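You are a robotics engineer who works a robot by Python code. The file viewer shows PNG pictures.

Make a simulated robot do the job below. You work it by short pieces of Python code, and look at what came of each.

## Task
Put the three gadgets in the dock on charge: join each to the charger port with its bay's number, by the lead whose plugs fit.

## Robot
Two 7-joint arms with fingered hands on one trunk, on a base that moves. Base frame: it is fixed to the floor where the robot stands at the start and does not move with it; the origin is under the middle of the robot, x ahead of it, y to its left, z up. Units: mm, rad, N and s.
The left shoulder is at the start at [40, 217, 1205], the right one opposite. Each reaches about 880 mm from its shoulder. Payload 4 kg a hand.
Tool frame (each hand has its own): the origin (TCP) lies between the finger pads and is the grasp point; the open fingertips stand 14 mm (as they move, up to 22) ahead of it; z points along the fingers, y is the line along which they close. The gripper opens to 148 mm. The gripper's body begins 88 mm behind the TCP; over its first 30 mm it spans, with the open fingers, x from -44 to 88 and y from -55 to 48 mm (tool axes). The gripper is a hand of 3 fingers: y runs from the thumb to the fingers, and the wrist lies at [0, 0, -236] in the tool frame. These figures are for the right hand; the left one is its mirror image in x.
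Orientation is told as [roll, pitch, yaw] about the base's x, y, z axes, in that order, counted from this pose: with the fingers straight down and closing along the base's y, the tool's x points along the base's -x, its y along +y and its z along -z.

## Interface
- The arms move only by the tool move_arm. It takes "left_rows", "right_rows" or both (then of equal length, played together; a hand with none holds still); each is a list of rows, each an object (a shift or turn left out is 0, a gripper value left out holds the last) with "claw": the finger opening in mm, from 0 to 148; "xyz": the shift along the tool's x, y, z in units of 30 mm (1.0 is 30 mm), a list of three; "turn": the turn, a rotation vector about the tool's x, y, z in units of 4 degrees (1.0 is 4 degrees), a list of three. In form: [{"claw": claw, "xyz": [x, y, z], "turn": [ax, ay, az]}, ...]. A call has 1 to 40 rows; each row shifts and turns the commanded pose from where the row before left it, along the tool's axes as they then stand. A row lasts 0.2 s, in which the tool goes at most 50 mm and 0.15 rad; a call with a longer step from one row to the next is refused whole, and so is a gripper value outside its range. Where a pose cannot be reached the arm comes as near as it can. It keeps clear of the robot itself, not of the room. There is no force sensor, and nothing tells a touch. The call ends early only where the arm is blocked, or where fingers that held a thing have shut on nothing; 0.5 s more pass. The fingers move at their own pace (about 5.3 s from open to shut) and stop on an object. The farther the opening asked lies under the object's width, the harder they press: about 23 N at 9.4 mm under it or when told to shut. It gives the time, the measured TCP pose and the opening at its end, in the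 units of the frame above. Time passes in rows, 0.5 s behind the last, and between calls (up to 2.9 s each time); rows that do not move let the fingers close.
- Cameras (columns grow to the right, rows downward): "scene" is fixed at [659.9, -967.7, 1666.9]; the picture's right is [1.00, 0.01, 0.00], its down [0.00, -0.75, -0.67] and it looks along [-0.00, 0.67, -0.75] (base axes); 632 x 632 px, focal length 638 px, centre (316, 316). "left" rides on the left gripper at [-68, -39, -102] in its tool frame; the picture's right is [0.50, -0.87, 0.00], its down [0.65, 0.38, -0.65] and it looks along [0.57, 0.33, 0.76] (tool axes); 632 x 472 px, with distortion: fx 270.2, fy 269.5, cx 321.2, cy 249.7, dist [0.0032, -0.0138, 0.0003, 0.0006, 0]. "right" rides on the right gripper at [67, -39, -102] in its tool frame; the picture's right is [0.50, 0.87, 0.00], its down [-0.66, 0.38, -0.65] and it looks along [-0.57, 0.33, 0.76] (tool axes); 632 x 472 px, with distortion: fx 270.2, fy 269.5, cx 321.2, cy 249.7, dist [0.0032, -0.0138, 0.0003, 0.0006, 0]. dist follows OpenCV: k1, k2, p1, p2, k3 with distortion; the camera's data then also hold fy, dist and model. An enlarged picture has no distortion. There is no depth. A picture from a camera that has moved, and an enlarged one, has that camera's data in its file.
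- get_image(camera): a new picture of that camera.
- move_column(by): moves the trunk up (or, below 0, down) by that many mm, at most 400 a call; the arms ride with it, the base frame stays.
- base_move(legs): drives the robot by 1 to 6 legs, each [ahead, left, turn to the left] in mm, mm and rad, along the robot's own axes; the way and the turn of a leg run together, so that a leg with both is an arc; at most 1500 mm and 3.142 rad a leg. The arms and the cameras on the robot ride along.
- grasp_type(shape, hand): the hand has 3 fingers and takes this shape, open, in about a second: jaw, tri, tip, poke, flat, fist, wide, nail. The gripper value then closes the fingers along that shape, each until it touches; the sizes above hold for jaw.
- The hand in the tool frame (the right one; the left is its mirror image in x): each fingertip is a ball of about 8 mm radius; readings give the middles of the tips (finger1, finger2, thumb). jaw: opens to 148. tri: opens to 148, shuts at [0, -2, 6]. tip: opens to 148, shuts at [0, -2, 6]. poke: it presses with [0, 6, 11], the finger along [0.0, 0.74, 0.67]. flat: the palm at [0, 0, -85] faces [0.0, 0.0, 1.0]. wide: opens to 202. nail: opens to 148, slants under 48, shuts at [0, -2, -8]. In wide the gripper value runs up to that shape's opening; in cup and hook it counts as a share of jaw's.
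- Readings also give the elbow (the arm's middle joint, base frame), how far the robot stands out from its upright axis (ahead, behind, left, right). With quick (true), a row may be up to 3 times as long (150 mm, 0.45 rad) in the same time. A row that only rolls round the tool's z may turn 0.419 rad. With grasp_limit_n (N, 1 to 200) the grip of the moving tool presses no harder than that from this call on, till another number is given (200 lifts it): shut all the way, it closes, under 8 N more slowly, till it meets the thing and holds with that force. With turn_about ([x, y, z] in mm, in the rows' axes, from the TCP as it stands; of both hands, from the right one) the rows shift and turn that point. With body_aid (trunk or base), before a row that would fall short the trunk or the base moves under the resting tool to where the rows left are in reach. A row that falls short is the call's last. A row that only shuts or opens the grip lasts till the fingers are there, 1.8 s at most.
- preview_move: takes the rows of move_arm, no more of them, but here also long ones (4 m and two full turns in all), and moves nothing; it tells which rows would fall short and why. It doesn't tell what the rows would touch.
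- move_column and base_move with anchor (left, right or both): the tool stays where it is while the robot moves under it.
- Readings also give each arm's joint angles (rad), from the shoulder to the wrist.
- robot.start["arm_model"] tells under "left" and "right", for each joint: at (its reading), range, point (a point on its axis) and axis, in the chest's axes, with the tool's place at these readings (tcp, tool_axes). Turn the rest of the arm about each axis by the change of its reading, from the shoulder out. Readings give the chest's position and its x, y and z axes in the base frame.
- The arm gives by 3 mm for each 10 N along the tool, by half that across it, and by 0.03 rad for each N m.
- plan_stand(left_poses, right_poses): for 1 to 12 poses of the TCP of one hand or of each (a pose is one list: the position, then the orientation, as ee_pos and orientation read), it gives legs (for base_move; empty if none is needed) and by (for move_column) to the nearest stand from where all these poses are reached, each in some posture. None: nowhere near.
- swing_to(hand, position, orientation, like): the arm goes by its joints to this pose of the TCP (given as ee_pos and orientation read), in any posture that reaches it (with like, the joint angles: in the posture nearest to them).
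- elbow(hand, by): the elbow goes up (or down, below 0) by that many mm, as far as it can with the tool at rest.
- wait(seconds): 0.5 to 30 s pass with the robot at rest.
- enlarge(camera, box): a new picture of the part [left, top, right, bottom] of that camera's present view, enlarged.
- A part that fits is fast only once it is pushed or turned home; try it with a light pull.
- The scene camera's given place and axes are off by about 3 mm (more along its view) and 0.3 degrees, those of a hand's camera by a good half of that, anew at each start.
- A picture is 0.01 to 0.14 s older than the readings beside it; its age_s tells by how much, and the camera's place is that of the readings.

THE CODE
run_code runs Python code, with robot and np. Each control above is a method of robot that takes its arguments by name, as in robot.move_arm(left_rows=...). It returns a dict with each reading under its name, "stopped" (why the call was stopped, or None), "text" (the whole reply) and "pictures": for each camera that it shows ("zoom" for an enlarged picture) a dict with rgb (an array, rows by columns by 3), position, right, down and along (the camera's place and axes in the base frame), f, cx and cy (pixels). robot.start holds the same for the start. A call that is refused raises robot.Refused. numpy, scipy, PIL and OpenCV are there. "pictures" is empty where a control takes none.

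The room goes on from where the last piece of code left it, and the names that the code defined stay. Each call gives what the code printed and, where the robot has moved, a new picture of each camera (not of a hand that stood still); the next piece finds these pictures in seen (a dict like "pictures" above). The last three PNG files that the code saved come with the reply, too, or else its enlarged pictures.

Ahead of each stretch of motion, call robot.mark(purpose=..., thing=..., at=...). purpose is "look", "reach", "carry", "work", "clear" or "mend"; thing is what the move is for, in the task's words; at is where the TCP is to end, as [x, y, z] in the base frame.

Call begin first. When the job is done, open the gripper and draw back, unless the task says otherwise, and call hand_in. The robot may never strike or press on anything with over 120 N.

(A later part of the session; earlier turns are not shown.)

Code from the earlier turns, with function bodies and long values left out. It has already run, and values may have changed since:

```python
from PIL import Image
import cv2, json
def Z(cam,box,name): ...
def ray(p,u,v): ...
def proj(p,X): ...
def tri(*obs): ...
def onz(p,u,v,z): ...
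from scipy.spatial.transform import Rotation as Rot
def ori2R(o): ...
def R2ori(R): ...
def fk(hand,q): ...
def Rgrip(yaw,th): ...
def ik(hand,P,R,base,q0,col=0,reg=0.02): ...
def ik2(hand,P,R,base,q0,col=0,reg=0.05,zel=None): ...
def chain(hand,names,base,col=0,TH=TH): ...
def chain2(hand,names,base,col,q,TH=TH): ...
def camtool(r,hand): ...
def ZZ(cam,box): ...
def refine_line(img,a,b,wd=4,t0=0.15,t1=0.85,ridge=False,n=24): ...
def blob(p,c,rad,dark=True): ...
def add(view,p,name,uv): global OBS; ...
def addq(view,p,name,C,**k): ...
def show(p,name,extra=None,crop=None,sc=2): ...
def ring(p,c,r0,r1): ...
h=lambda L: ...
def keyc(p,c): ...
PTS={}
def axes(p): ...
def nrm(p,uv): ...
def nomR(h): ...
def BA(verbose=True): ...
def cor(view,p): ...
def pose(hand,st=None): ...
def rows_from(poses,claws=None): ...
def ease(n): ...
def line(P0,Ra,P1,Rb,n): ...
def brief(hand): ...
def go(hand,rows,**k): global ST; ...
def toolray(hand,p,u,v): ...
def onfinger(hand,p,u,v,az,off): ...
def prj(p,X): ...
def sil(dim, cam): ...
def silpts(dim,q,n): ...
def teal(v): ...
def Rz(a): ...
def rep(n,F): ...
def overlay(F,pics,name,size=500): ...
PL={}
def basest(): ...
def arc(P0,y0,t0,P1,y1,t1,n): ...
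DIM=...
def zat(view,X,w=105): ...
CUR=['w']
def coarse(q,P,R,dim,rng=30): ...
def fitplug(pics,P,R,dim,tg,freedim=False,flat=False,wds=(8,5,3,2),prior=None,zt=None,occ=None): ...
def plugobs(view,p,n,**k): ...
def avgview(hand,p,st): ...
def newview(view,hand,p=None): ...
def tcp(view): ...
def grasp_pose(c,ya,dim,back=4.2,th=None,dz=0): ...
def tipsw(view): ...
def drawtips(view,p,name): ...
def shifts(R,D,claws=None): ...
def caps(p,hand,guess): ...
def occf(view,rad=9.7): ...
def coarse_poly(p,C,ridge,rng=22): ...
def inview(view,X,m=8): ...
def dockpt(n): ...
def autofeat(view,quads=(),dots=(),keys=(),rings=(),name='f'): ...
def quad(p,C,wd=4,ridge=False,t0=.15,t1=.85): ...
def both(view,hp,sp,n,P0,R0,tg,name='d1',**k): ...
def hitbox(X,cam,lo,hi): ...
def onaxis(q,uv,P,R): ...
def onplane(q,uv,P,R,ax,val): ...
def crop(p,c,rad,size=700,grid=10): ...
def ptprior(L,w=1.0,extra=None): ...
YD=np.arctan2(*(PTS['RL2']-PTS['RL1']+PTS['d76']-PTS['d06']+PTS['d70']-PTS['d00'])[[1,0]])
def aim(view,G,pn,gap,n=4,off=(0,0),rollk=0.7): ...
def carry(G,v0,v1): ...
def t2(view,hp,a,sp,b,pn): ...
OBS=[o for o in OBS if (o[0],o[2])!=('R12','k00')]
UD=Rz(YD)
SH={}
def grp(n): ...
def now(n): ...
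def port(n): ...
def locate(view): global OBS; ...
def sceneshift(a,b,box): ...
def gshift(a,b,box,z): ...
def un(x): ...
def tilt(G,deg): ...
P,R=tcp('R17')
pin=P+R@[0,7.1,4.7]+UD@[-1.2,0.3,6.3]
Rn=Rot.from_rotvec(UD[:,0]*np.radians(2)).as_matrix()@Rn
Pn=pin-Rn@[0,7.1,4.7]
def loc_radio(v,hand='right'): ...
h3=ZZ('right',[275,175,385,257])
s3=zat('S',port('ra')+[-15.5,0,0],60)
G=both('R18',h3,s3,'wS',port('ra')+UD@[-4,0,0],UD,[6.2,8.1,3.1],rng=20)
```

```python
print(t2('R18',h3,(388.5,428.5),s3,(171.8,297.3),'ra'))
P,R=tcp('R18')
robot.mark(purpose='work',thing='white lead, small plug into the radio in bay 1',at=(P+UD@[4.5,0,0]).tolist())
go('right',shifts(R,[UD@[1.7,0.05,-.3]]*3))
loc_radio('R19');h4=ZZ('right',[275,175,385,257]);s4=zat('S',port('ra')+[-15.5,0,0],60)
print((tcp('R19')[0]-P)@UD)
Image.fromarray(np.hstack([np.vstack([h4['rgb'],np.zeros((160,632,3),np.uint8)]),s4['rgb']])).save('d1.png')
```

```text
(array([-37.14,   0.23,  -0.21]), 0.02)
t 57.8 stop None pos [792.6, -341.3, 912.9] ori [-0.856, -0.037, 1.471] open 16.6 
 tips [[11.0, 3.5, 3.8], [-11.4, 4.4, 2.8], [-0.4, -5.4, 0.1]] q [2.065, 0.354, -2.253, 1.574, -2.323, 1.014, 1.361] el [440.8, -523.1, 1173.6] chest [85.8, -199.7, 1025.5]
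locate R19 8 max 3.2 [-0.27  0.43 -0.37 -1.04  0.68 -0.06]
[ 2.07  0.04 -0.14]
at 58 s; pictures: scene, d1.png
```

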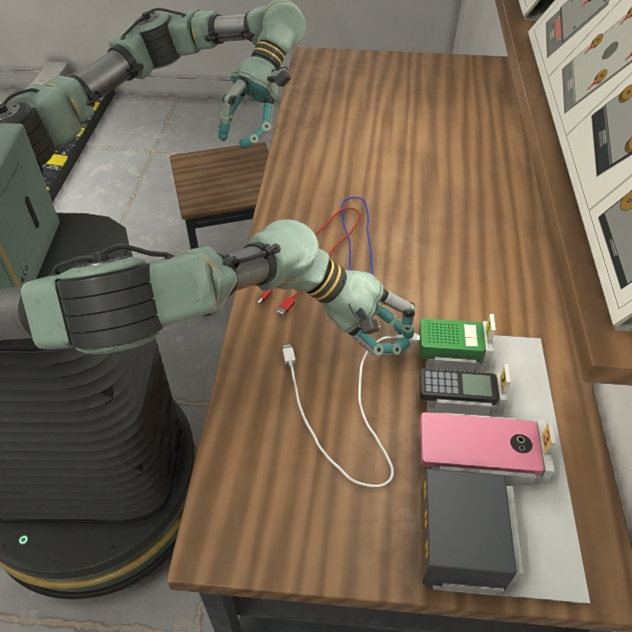

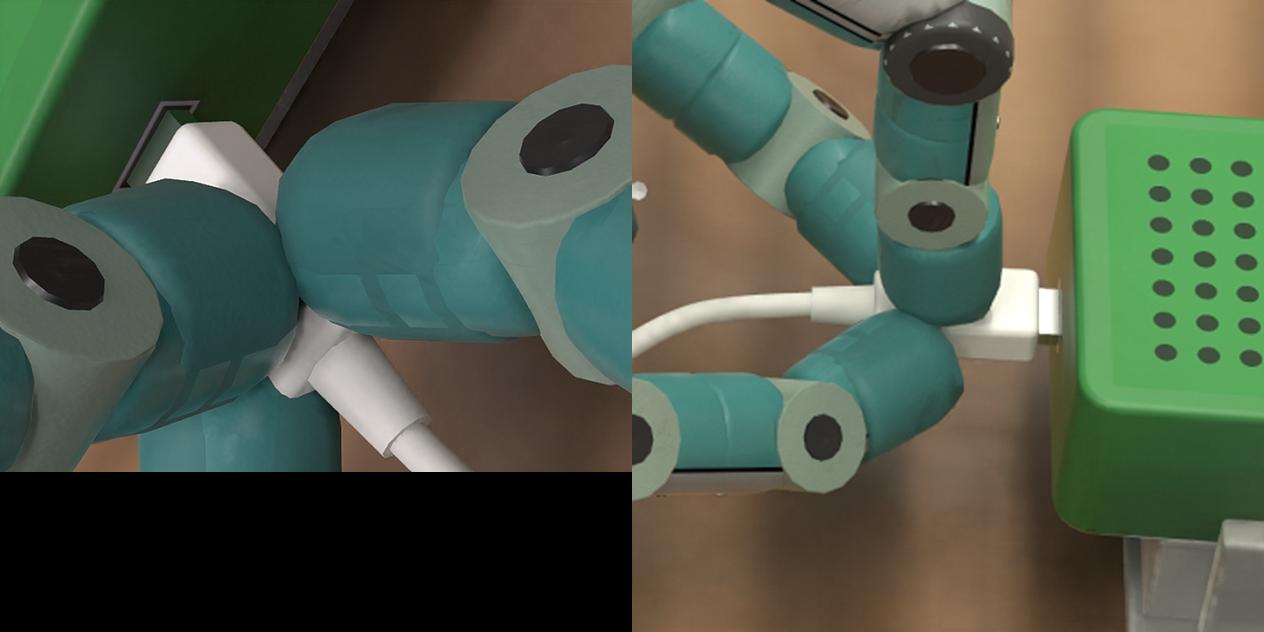

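```python
def pair(hp,sp,name='d1'): Image.fromarray(np.hstack([np.vstack([hp['rgb'],np.zeros((632-hp['rgb'].shape[0],632,3),np.uint8)]),sp['rgb']])).save(name+'.png')
P,R=tcp('R19')
go('right',shifts(R,[UD@[1.5,0,-.35]]*2))
loc_radio('R20');h5=ZZ('right',[275,175,385,257]);s5=zat('S',port('ra')+[-15.5,0,0],60)
print((tcp('R20')[0]-P)@UD,gshift(s4,s5,(165,280,215,330),908)@UD)
pair(h5,s5)
```

```text
t 58.7 stop None pos [797.8, -342.2, 913.2] ori [-0.858, -0.036, 1.471] open 15.9 
 tips [[11.0, 3.5, 3.8], [-11.3, 4.2, 3.0], [0.4, -4.9, 1.2]] q [2.058, 0.353, -2.25, 1.557, -2.318, 1.009, 1.351] el [439.5, -525.7, 1173.2] chest [85.5, -199.9, 1025.6]
locate R20 8 max 2.7 [ 0.02  1.55 -0.15 -1.6   0.26  0.32]
[ 3.64 -0.09  0.16] [ 3.22 -0.44  0.  ]
at 59 s; pictures: scene, right, d1.png
```

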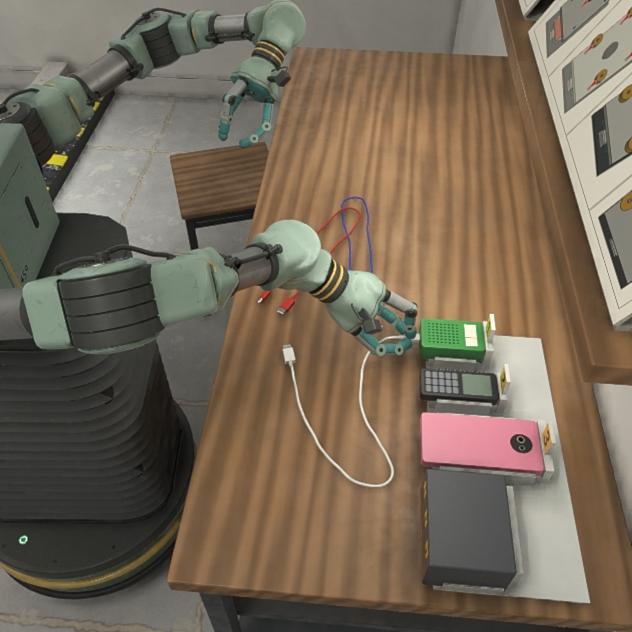

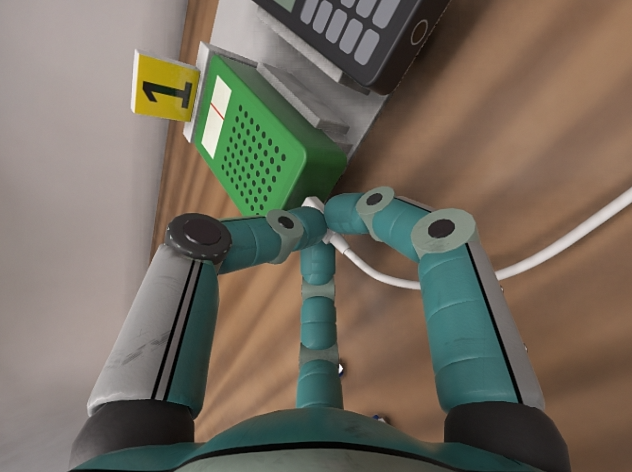

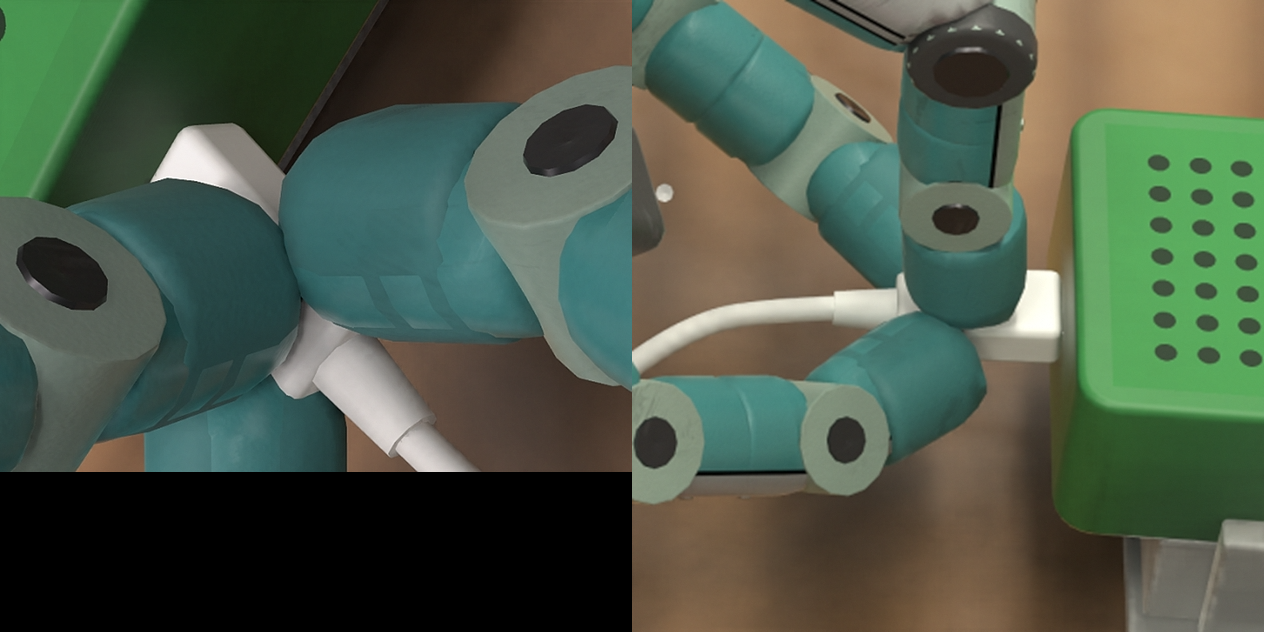

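```python
P,R=tcp('R20')
robot.mark(purpose='work',thing='white lead, light pull on the plug in the radio',at=(P+UD@[-1,0,0]).tolist())
go('right',shifts(R,[UD@[-1.8,0,.45]]*2))
s6=zat('S',port('ra')+[-15.5,0,0],60);h6=ZZ('right',[275,175,385,257])
print('plug',gshift(s5,s6,(188,283,238,333),908)@UD,'radio',gshift(s5,s6,(500,140,600,380),923)@UD,'finger',gshift(s5,s6,(170,390,260,490),915)@UD)
pair(h6,s6)
```

```text
t 59.7 stop None pos [795.3, -341.0, 913.4] ori [-0.859, -0.037, 1.471] open 15.9 
 tips [[11.0, 3.5, 3.8], [-12.0, 5.9, 2.9], [0.1, -6.0, 1.1]] q [2.061, 0.354, -2.25, 1.567, -2.327, 1.014, 1.36] el [441.6, -522.6, 1177.5] chest [85.0, -200.5, 1025.1]
plug [-0.01  0.04  0.  ] radio [-0.    0.01 -0.  ] finger [-0.68  0.04  0.  ]
at 60 s; pictures: scene, d1.png
```

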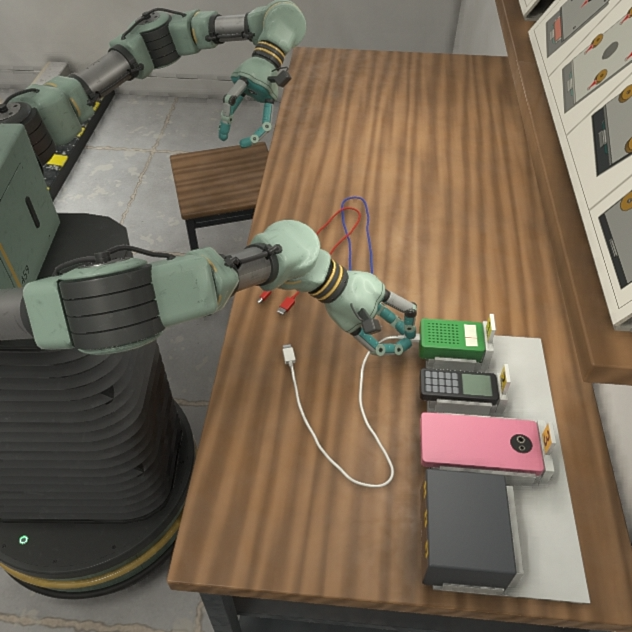

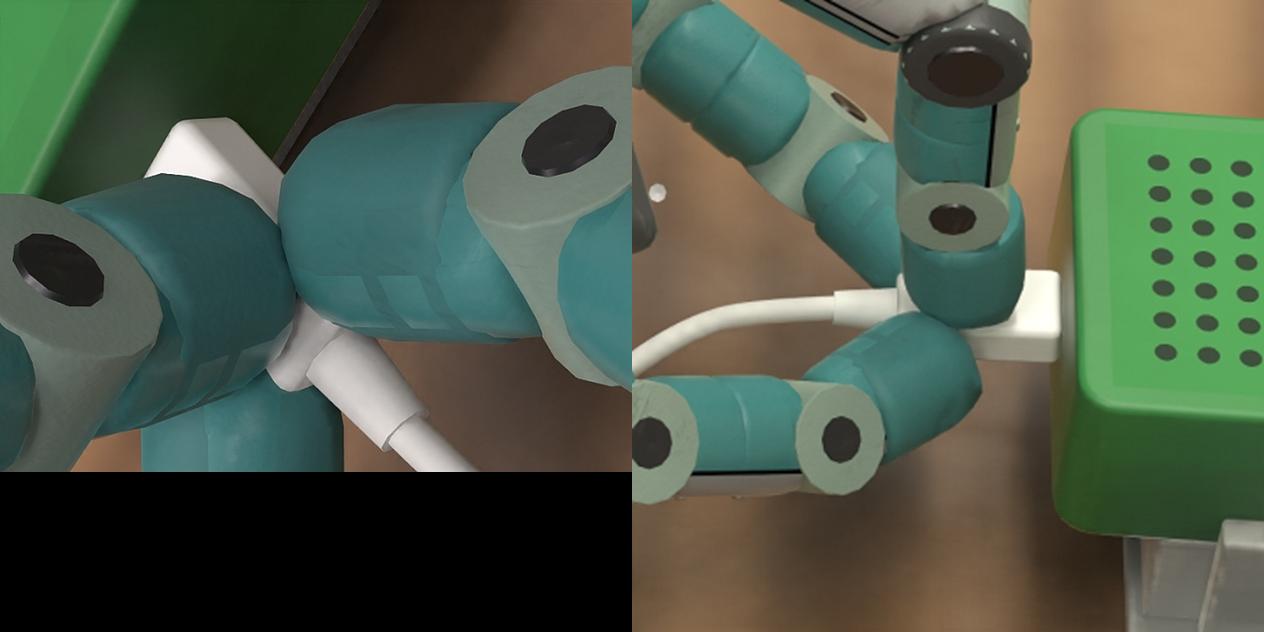

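```python
go('right',shifts(R,[UD@[-1.5,0,.3]]))
s7=zat('S',port('ra')+[-15.5,0,0],60)
print('plug',gshift(s5,s7,(188,283,238,333),908)@UD,'radio',gshift(s5,s7,(500,140,600,380),923)@UD,'finger',gshift(s5,s7,(170,390,260,490),915)@UD)
ZT=np.mean([PTS[n][2]-DIM[n][2]/2 for n in('wS','wA','rA','b2')]);print(ZT)
def ontable(n,P0,ya0,view='S',p=None,name='d1',rng=40,**k):
    p=p or zat(view,np.array(P0)-Rz(ya0)[:,0]*10,60 if view=='S' else 105);q=cor(view,p);CUR[0]=n[0]
    P0=np.array([P0[0],P0[1],ZT+DIM[n][2]/2]);P1=coarse(q,P0,Rz(ya0),DIM[n],rng);P1=onz(q,*proj(q,P1),P0[2])
    G=fitplug([q],P1,Rz(ya0),DIM[n],PL[n]['tg'],wds=(6,4,3,2,2),flat=True,zt=ZT,**k);rep(n,G)
    if name: overlay(G,[q],name,600)
    G['c']=G['P']-G['R'][:,0]*DIM[n][0]/2;G['ya']=np.arctan2(G['R'][1,0],G['R'][0,0]);return G
G=ontable('wA',PTS['wA']+Rz(1.9)[:,0]*12.8,1.88)
```

```text
t 60.6 stop None pos [794.9, -342.8, 912.6] ori [-0.861, -0.037, 1.471] open 16.5 
 tips [[11.0, 3.5, 3.8], [-12.5, 3.6, 3.6], [0.1, -6.0, 1.1]] q [2.063, 0.358, -2.251, 1.576, -2.335, 1.018, 1.365] el [438.8, -522.1, 1172.6] chest [86.2, -199.9, 1024.9]
plug [-0.03 -0.12  0.  ] radio [-0.05  0.01 -0.  ] finger [-1.36 -0.14  0.  ]
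870.6904122047799
wA [ 611.34 -341.39  875.16] rpy [  0.03  -0.03 103.01] dim [25.6  15.76  8.88] bottom 870.71 rms 0.39 [51] sd [0.08 0.18 0.2  0.07 0.07 0.1 ]
at 61 s; pictures: scene, d1.png
```

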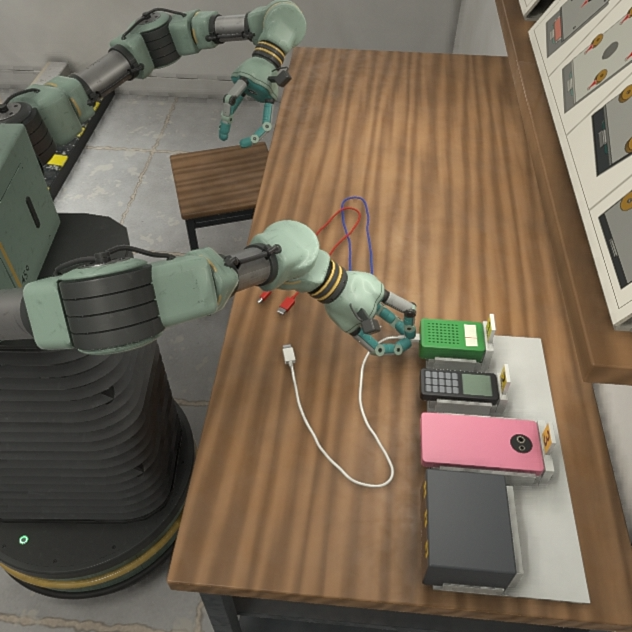

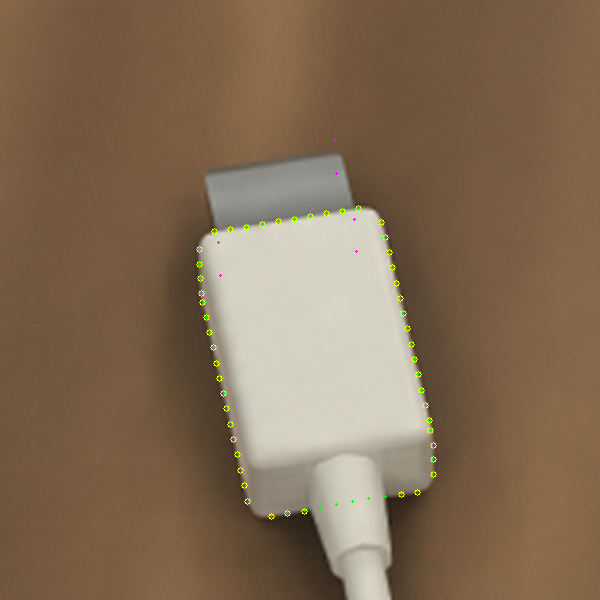

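```python
from scipy.interpolate import CubicSpline
def curve(P0,Ra,vias,P1,Rb,n,r0=0.0,r1=1.0):
    # Bezier path; the turn runs between shares r0 and r1 of the way
    from math import comb
    C=np.array([P0]+list(vias)+[P1],float);k=len(C)-1;rv=Rot.from_matrix(Ra.T@Rb).as_rotvec();out=[]
    for s in ease(n):
        X=sum(comb(k,i)*s**i*(1-s)**(k-i)*C[i] for i in range(k+1));t=np.clip((s-r0)/(r1-r0),0,1)
        out.append((X,Ra@Rot.from_rotvec(rv*t).as_matrix()))
    return out
SH['radio']=SH['radio']+[-.05,0,0]
TH=np.radians(47);GA=G
P,R=tcp('R20');P=P+UD@[-1.8,0,0]
robot.mark(purpose='clear',thing='white lead, small plug',at=(P+UD@[-12,0,20]).tolist())
go('right',shifts(R,[UD@[0,0,1.5],UD@[-1,0,2],UD@[-3,0,3],UD@[-8,0,13]],[15,21,24,28]))
s8=zat('S',port('ra')+[-15.5,0,0],60)
P,R=pose('right');Pg,Rg=grasp_pose(GA['c'],GA['ya'],DIM['wA'],back=4.0)
rows=rows_from(curve(P,R,[P+[-25,0,30],Pg+[0,0,70]],Pg+[0,0,7],Rg,20,0,.93))
print(robot.preview_move(right_rows=rows)['text'])
```

```text
t 62.1 stop None pos [784.4, -339.6, 931.8] ori [-0.859, -0.037, 1.471] open 25.9 
 tips [[18.3, 8.7, 5.0], [-17.8, 9.2, 5.0], [0.1, -19.2, 4.8]] q [2.11, 0.368, -2.241, 1.618, -2.309, 1.047, 1.346] el [429.5, -527.1, 1189.0] chest [86.1, -199.9, 1024.9]
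every row is in reach
right fingertips at the last pose, as now bent (base frame): [[633.0, -359.0, 886.0], [597.0, -367.0, 886.0], [611.0, -345.0, 907.0]]
at 62 s; pictures: scene, right, 230_zoom.png
```

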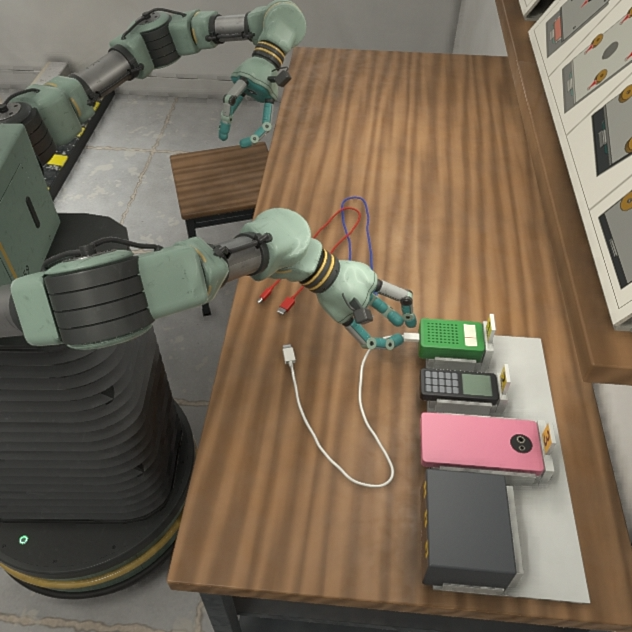

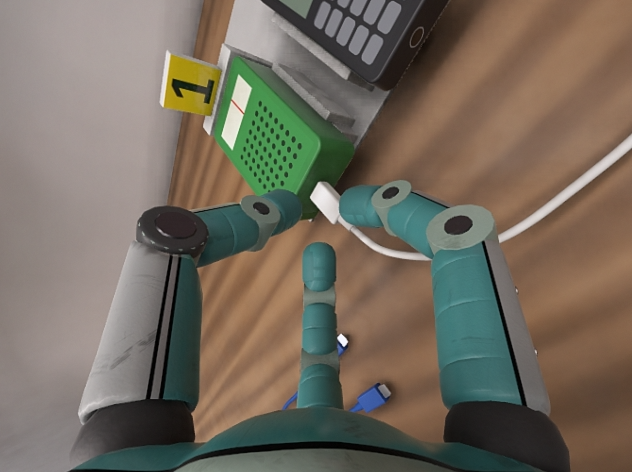

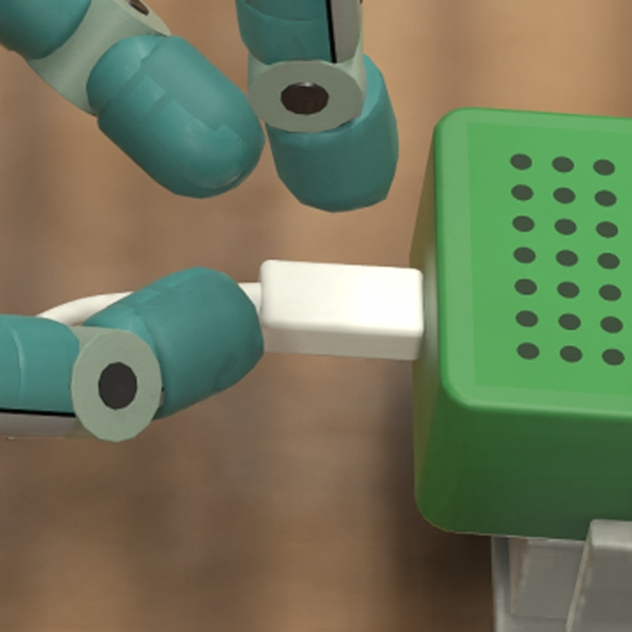

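```python
SH['radio']=SH['radio']+gshift(s7,s8,(500,140,600,380),923)
robot.mark(purpose='reach',thing='white lead, wide plug',at=Pg.tolist())
go('right',rows)
newview('R21','right');g1=zat('R21',GA['c']);g2=zat('R21',PTS['rA'])
def setplug(n,G): PL[n]=G;SH[n]=G['c']-PTS[n]
def plugobs(view,p,n,wds=(3,2,2),rng=30):
    CUR[0]=n[0];F=PL[n];q=cor(view,p);Ra=Rz(np.arctan2(F['R'][1,0],F['R'][0,0]))
    P0=now(n)+Ra[:,0]*DIM[n][0]/2;d=(P0-q['position']);d/=np.linalg.norm(d)
    G=fitplug([q],coarse(q,P0,Ra,DIM[n],rng),Ra,DIM[n],F['tg'],wds=wds,occ=occf(view,7.5) if view!='S' else None,prior=lambda P,R:np.r_[(P-P0)@d*20,Rot.from_matrix(R@Ra.T).as_rotvec()*1000])
    c=G['P']+G['R']@np.array([-DIM[n][0]/2,0,0]);add(view,p,n,prj(q,c)[0]);print(view,n,G['P']-P0,round(G['rms'],2),G['n'])
    return G,q
setplug('wA',GA)
G,q=plugobs('R21',g1,'wA');plugobs('R21',g2,'rA');locate('R21');overlay(G,[q],'d1',600)
print((tipsw('R21')-GA['P'])@GA['R'],tipsw('R21')[:,2]-ZT,(tcp('R21')[0]-Pg)@GA['R'])
```

```text
t 66.6 stop None pos [613.5, -361.3, 896.6] ori [-0.825, -0.003, -2.918] open 29.3 
 tips [[19.0, 11.1, 6.1], [-19.7, 10.8, 6.4], [0.7, -20.7, 4.8]] q [1.773, 0.782, -1.813, 1.368, -1.045, 1.515, -1.827] el [393.8, -658.1, 1074.4] chest [85.9, -200.7, 1024.6]
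R21 wA [ 0.6   0.36 -0.23] 0.38 [35]
R21 rA [ 0.44  0.15 -0.16] 0.39 [43]
locate R21 2 max 0.5 [-0.32  0.62 -0.16 -0.04 -0.24  1.06]
[[-23.74 -16.72  10.32]
 [-23.15  21.97  10.47]
 [ -3.     1.4   34.59]] [14.76 14.93 39.06] [-1.    2.21  8.47]
at 67 s; pictures: scene, right, d1.png
```

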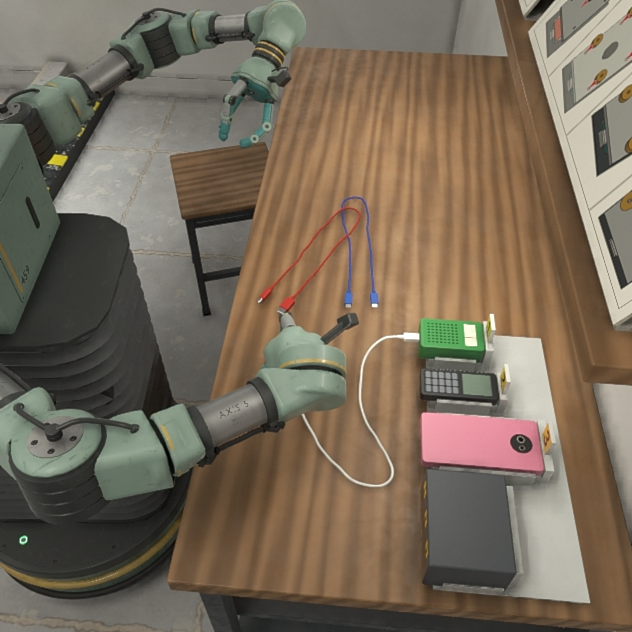

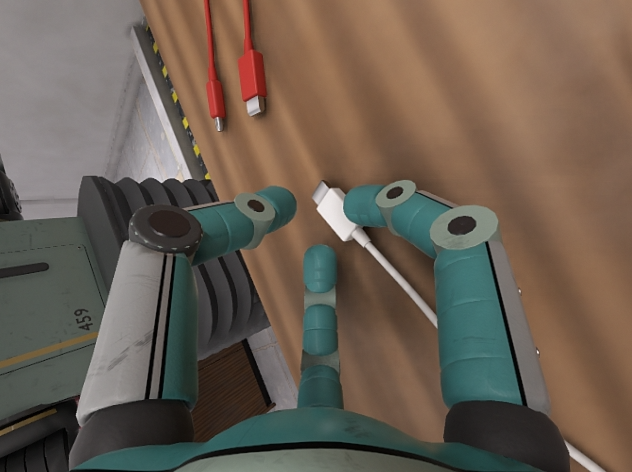

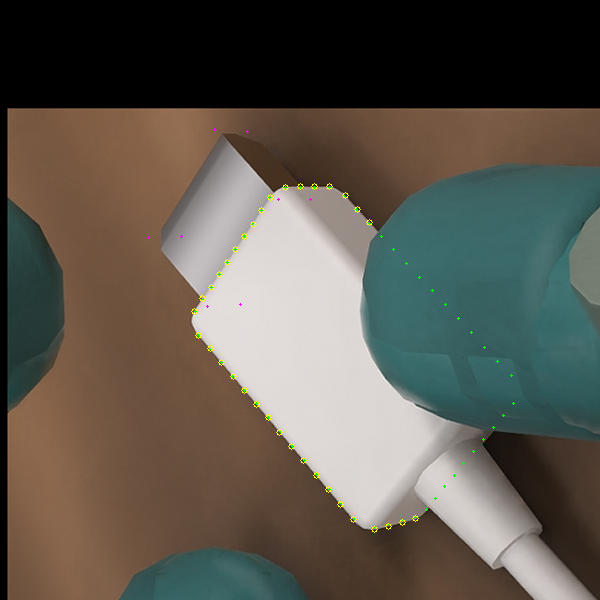

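```python
P,R=tcp('R21');U=GA['R']
go('right',shifts(R,[U@[.5,-2,-2.5],U@[.3,-1,-3.5],U@[0,0,-2.5],U@[0,0,-1.7],U@[0,0,-2],U@[0,0,-2.3],[0,0,0]],[None,None,None,23,19,16,13]),grasp_limit_n=16)
newview('R22','right');g1=zat('R22',GA['c']);g2=zat('R22',PTS['rA']);plugobs('R22',g2,'rA');locate('R22')
print((tipsw('R22')-GA['P'])@GA['R'],tipsw('R22')[:,2]-ZT,(tcp('R22')[0]-P)@GA['R'])
Gs={k:v for k,v in GA.items() if k!='M'};overlay(Gs,[cor('R22',g1)],'d1',800)
```

```text
t 68.4 stop None pos [618.5, -360.0, 882.0] ori [-0.823, -0.004, -2.919] open 21.2 
 tips [[12.6, 1.4, 2.0], [-13.8, 2.0, 2.3], [0.5, -6.0, -0.7]] q [1.742, 0.771, -1.812, 1.353, -1.047, 1.497, -1.841] el [399.0, -653.1, 1065.6] chest [85.9, -200.6, 1024.6]
R22 rA [ 0.51  0.09 -0.35] 0.38 [42]
locate R22 1 max 0.1 [-0.4   0.29  0.05 -0.31 -0.36 -0.33]
[[-18.98 -14.61   4.95]
 [-19.04  11.79   4.38]
 [-15.87  -2.55  12.25]] [ 9.4   8.84 16.7 ] [  1.15  -4.24 -15.3 ]
at 68 s; pictures: scene, right, d1.png
```

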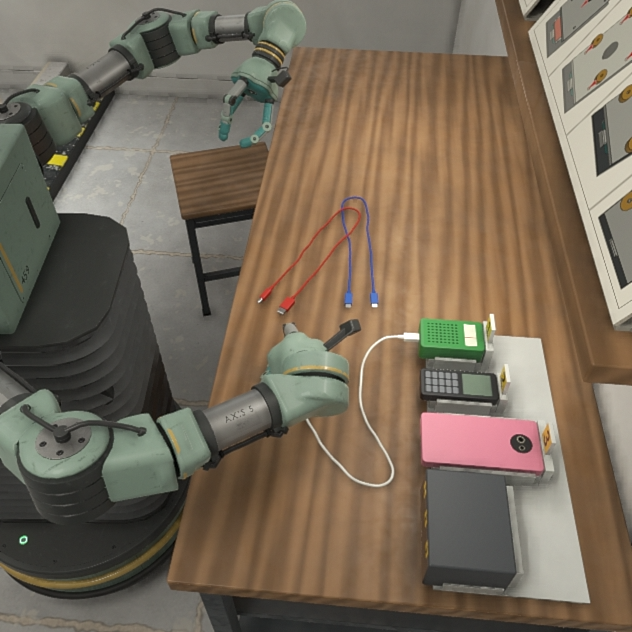

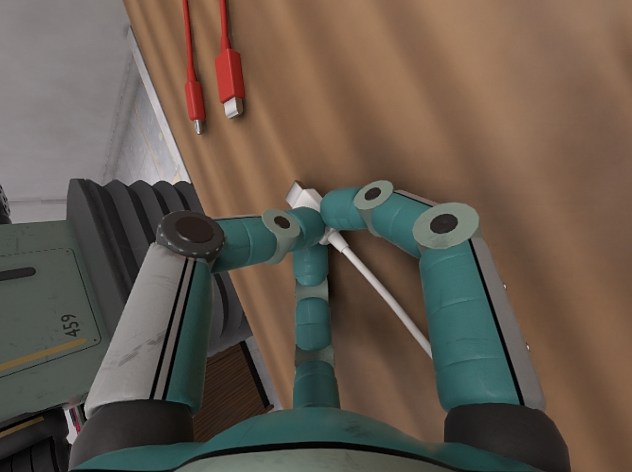

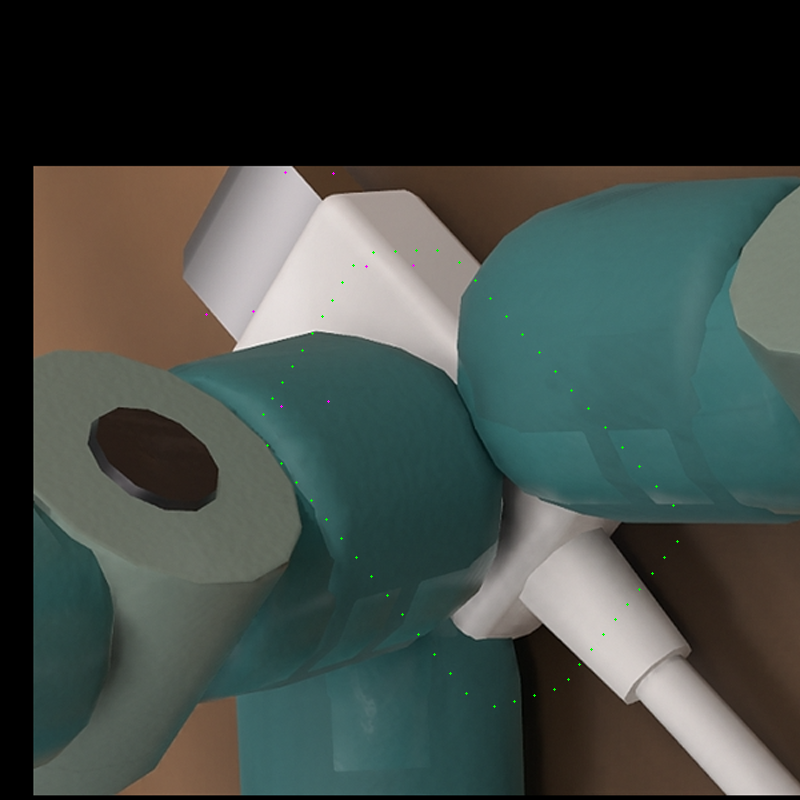

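```python
BOX=[270,170,390,259];ga=ZZ('right',BOX)
PTS['c10'],PTS['c11'],PTS['c12'],PTS['c13'],PTS['c20'],PTS['c21'],PTS['c22'],PTS['c23']=[None]*8
def onface(view,p,uv,ref):
    o,d=ray(cor(view,p),uv[0]+.5,uv[1]+.5);n=UD[:,0];return o+d*((ref-o)@n)/(d@n)
for o in OBS:
    if o[0]=='R1' and o[2][:2] in('c1','c2'): PTS[o[2]]=onface('R1',o[1],o[3],port('c3'))
    if o[0]=='R1' and (o[2][:2]=='L2' or o[2] in('L12','L13')): PTS[o[2]]=onface('R1',o[1],o[3],(PTS['L30']+PTS['L32'])/2)
print(port('c1'),port('c2'),port('c3'))
P,R=tcp('R22')
robot.mark(purpose='carry',thing='white lead, wide plug',at=(port('c1')+UD@[-38,0,5]).tolist())
go('right',rows_from(line(P,R,P+[6,-8,32],Rgrip(GA['ya']-0.15,TH),5)))
gd=ZZ('right',BOX)
Image.fromarray(np.hstack([ga['rgb'],gd['rgb']])).save('d1.png')
```

```text
[ 794.62 -603.02  902.47] [ 791.59 -640.87  902.48] [ 788.56 -678.69  902.54]
t 69.9 stop None pos [622.3, -366.6, 913.7] ori [-0.811, -0.002, -3.06] open 21.2 
 tips [[12.6, 1.4, 2.0], [-13.8, 2.0, 2.3], [0.5, -6.0, -0.7]] q [1.806, 0.829, -1.798, 1.433, -1.056, 1.41, -1.634] el [381.6, -669.4, 1084.6] chest [85.7, -200.6, 1024.6]
at 70 s; pictures: scene, right, d1.png
```

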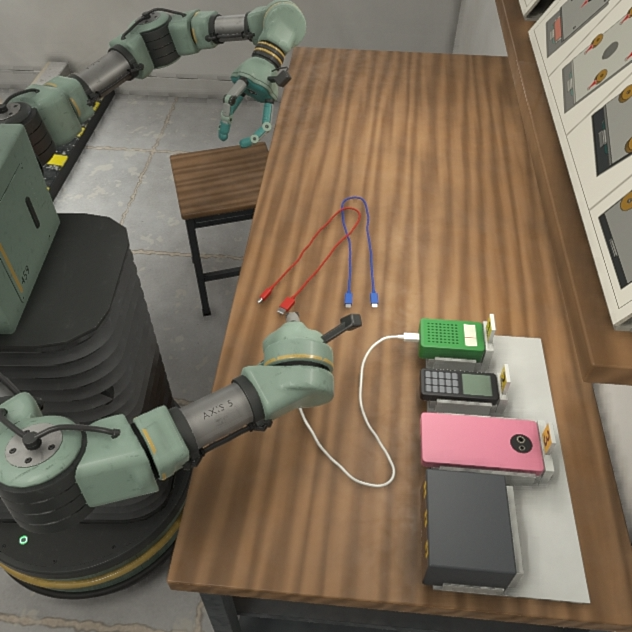

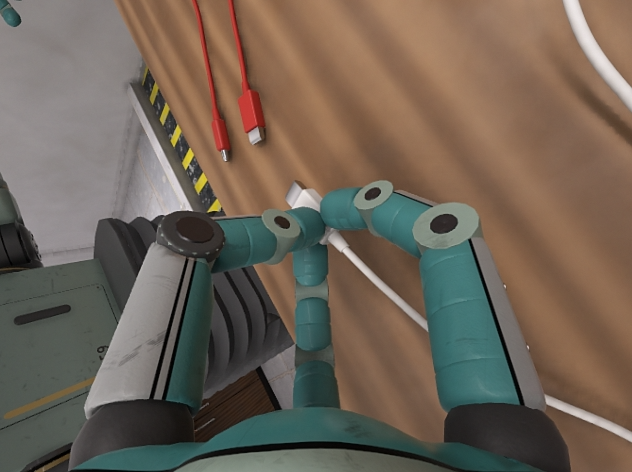

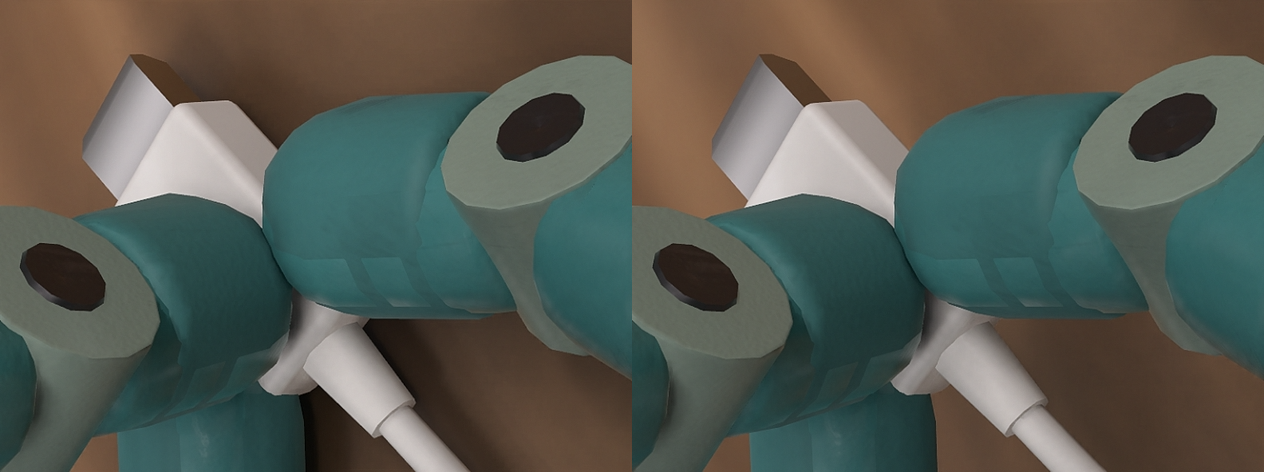

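```python
P,R=pose('right')
Pt=port('c1')+UD@[-45,-1,5]
rows=rows_from(curve(P,R,[P+[0,-40,55],Pt+[-110,0,60],Pt+[-40,3,8]],Pt,Rgrip(YD,TH),22,0,.85))
pv=robot.preview_move(right_rows=rows)['text'];print(pv)
if pv.startswith('every'):
    go('right',rows)
    newview('R23','right');BOXA=[260,160,380,249];h1=ZZ('right',BOXA);h1b=ZZ('right',BOX);s1=zat('S',port('c1')+[-22,0,0],75)
    pair(h1,s1)
```

```text
every row is in reach
right fingertips at the last pose, as now bent (base frame): [[750.0, -615.0, 904.0], [752.0, -589.0, 903.0], [754.0, -602.0, 912.0]]
t 75.4 stop None pos [750.2, -603.2, 908.6] ori [-0.824, -0.003, 1.487] open 21.2 
 tips [[12.6, 1.4, 2.0], [-13.8, 2.0, 2.3], [0.5, -6.0, -0.7]] q [2.007, 1.009, -2.082, 1.653, -2.26, 0.956, 0.707] el [322.2, -711.8, 1102.7] chest [85.6, -201.1, 1026.4]
at 75 s; pictures: scene, right, d1.png
```

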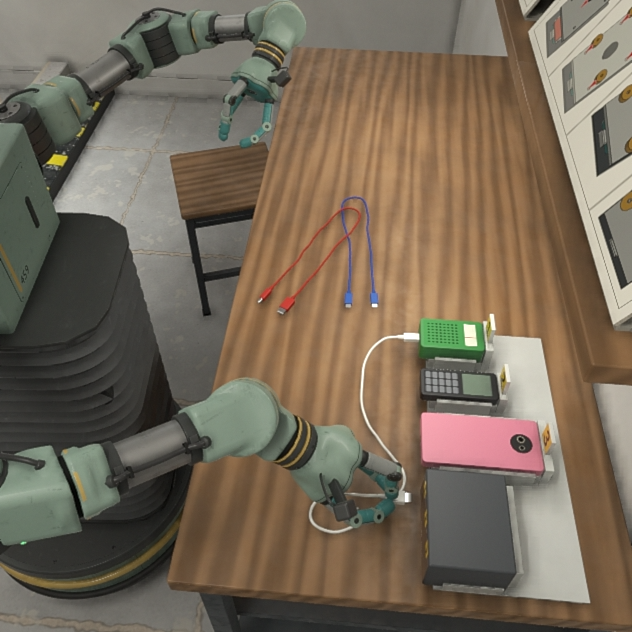

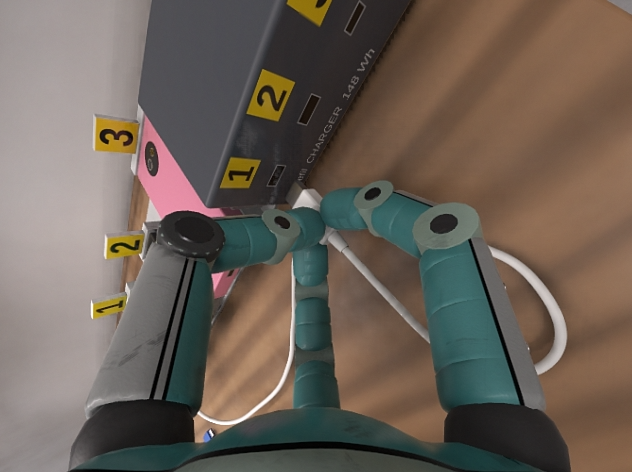

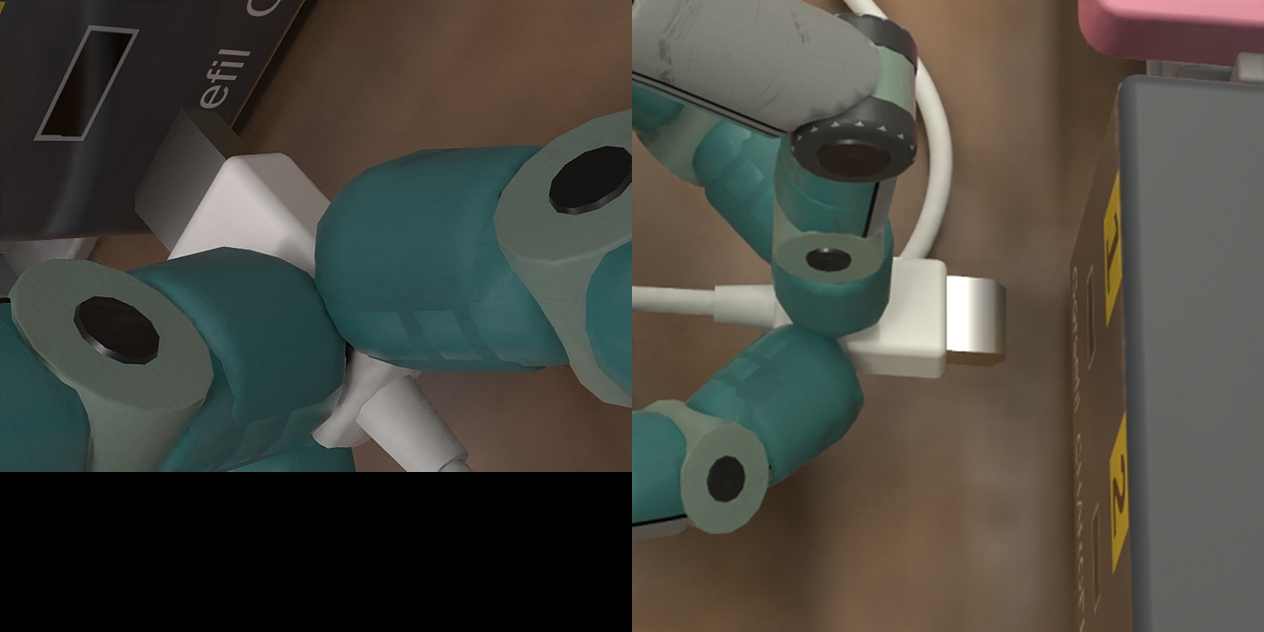

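```python
autofeat('R23',quads=['L1','L2','c1','c2','c3'])
BA()
qs=cor('S',s1)
def mark_pts(im,c,rad,U,size=700):
    s=size/2/rad
    for u in U: cv2.circle(im,(int(round(size/2+s*(u[0]-c[0]))),int(round(size/2+s*(u[1]-c[1])))),2,(255,0,255),-1)
    return im
U=prj(qs,np.array([PTS[n+str(i)] for n in('c1','L1') for i in range(4)]))
Image.fromarray(np.hstack([crop(h1b,(135,125),80),crop(s1,(350,320),55),mark_pts(crop(s1,(465,290),85,grid=20),(465,290),85,U)])).save('d1.png')
Image.fromarray(np.hstack([crop(h1b,(390,410),55),crop(s1,(90,303),35)])).save('d2.png')
```

```text
c3 out
rms 0.33196299328080914 worst [('R12', 'ph', np.float64(1.2)), ('R12', 'd76', np.float64(1.0)), ('R11', 'ph', np.float64(1.0)), ('R11', 'd06', np.float64(1.0)), ('R12', 'ra2', np.float64(1.0)), ('R11', 'd76', np.float64(1.0))]
mounts [[ 0.03  0.37  0.06  0.16 -0.42 -0.18]
 [ 0.    0.    0.    0.    0.    0.  ]]
S [-1.24  2.83 -3.15 -4.14  0.9  -5.35]
R0 [ 0.36  0.17 -0.1   1.2   0.31 -0.15]
R1 [-0.2   0.56  0.08  0.66 -1.07  0.7 ]
R2 [-0.01  0.32 -0.07 -0.03 -0.53 -0.36]
R3 [-0.16  0.26  0.54 -1.05 -0.13 -0.1 ]
R4 [-0.32  0.8  -0.36 -0.13 -0.15 -0.83]
R5 [ 0.45  0.52 -0.05  0.15 -0.12 -0.1 ]
R6 [ 0.35  0.71  0.32 -0.33  0.02 -0.15]
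R7 [ 0.    0.68  0.17 -0.28 -0.44 -0.25]
R8 [-0.61  0.2  -0.17  0.48 -1.22 -0.45]
R9 [ 0.17  0.29  0.08  0.24 -0.25 -0.09]
R10 [ 0.16 -0.22 -0.16  0.92 -0.35  0.08]
R11 [ 0.12  0.08 -0.16 -0.4   1.98 -0.43]
R12 [-0.21 -0.    0.07  1.24 -3.75 -0.14]
R23 [ 0.24  0.89  0.71 -0.34 -0.18 -0.36]
at 75 s; pictures: f.png, d2.png
```

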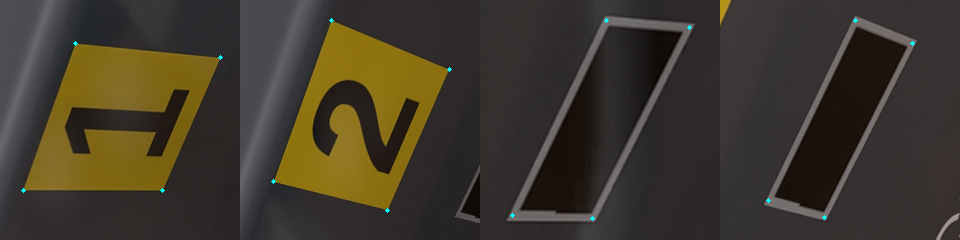

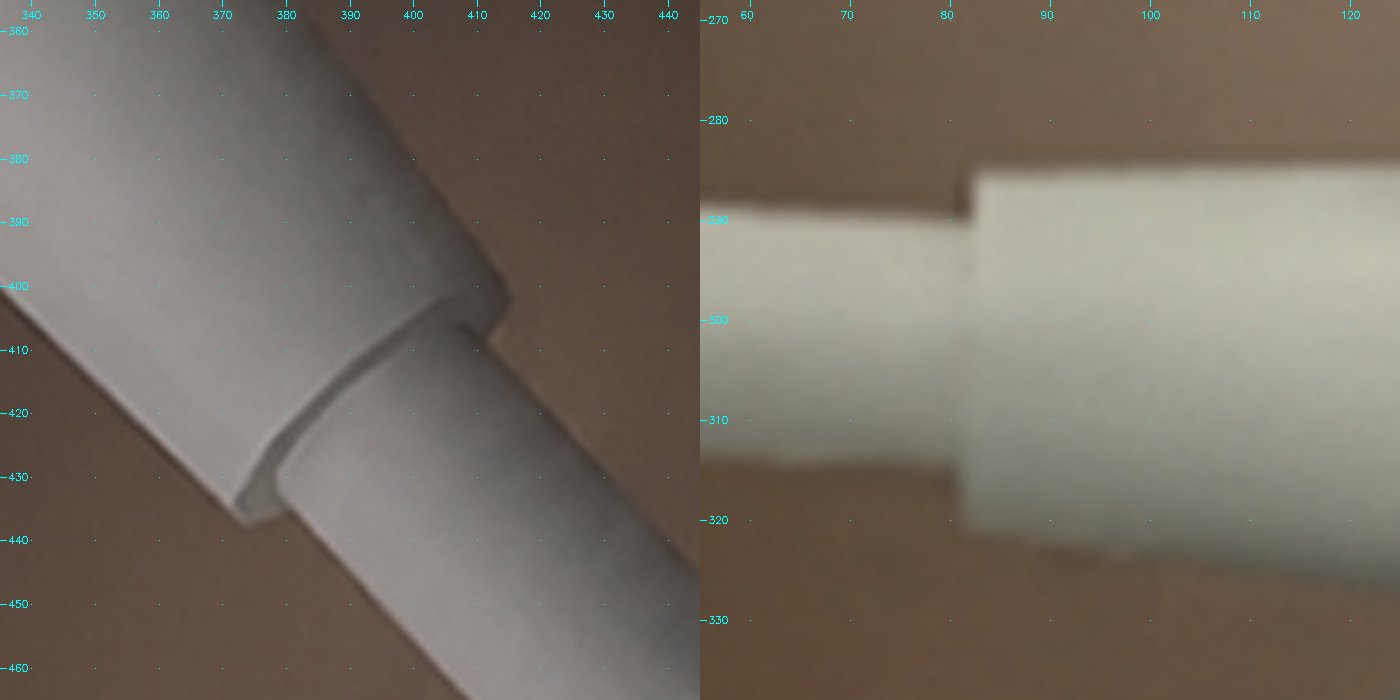

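```python
def bright(p,g=1.8): q=dict(p);q['rgb']=np.clip(p['rgb']*g,0,255).astype(np.uint8);return q
Image.fromarray(np.hstack([crop(bright(h1b),(135,125),80),crop(s1,(350,320),55)])).save('d1.png')
Image.fromarray(mark_pts(crop(bright(s1),(465,290),90,grid=20),(465,290),90,U)).save('d3.png')
for v in('R11','R12','R23'):
    print(v,[(o[2],(prj(cor(v,o[1]),PTS[o[2]])[0]-o[3]).round(1).tolist()) for o in OBS if o[0]==v])
```

```text
R11 [('RL0', [-0.1, -0.3]), ('RL1', [0.1, 0.8]), ('RL2', [0.0, 0.8]), ('RL3', [-0.2, -0.4]), ('ra0', [-0.0, -0.5]), ('ra1', [-0.3, 0.2]), ('ra2', [-0.8, 0.2]), ('ra3', [-0.0, 0.0]), ('ph', [0.4, -1.0]), ('d00', [0.1, -0.7]), ('d06', [0.1, 1.1]), ('d76', [0.1, 1.1]), ('d70', [0.2, -0.7])]
R12 [('ra0', [-0.0, 0.5]), ('ra1', [0.3, -0.3]), ('ra2', [1.0, -0.4]), ('RL0', [-0.0, 0.3]), ('RL1', [-0.2, -1.0]), ('RL2', [-0.0, -0.9]), ('RL3', [0.1, 0.5]), ('ph', [-0.4, 1.3]), ('d00', [-0.0, 0.8]), ('d06', [-0.1, -0.9]), ('d76', [-0.2, -1.1]), ('d70', [-0.1, 0.6])]
R23 [('L10', [-0.0, 0.0]), ('L11', [0.0, -0.0]), ('L12', [0.0, 0.0]), ('L13', [0.0, 0.0]), ('L20', [0.0, 0.0]), ('L21', [0.0, 0.0]), ('L22', [0.0, 0.0]), ('L23', [0.0, 0.0]), ('c10', [-0.0, -0.0]), ('c11', [-0.0, -0.0]), ('c12', [0.0, 0.0]), ('c13', [0.1, 0.0]), ('c20', [-0.1, 0.0]), ('c21', [-0.1, -0.0]), ('c22', [-0.0, -0.0]), ('c23', [0.0, 0.0])]
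at 75 s; pictures: d1.png, d3.png
```

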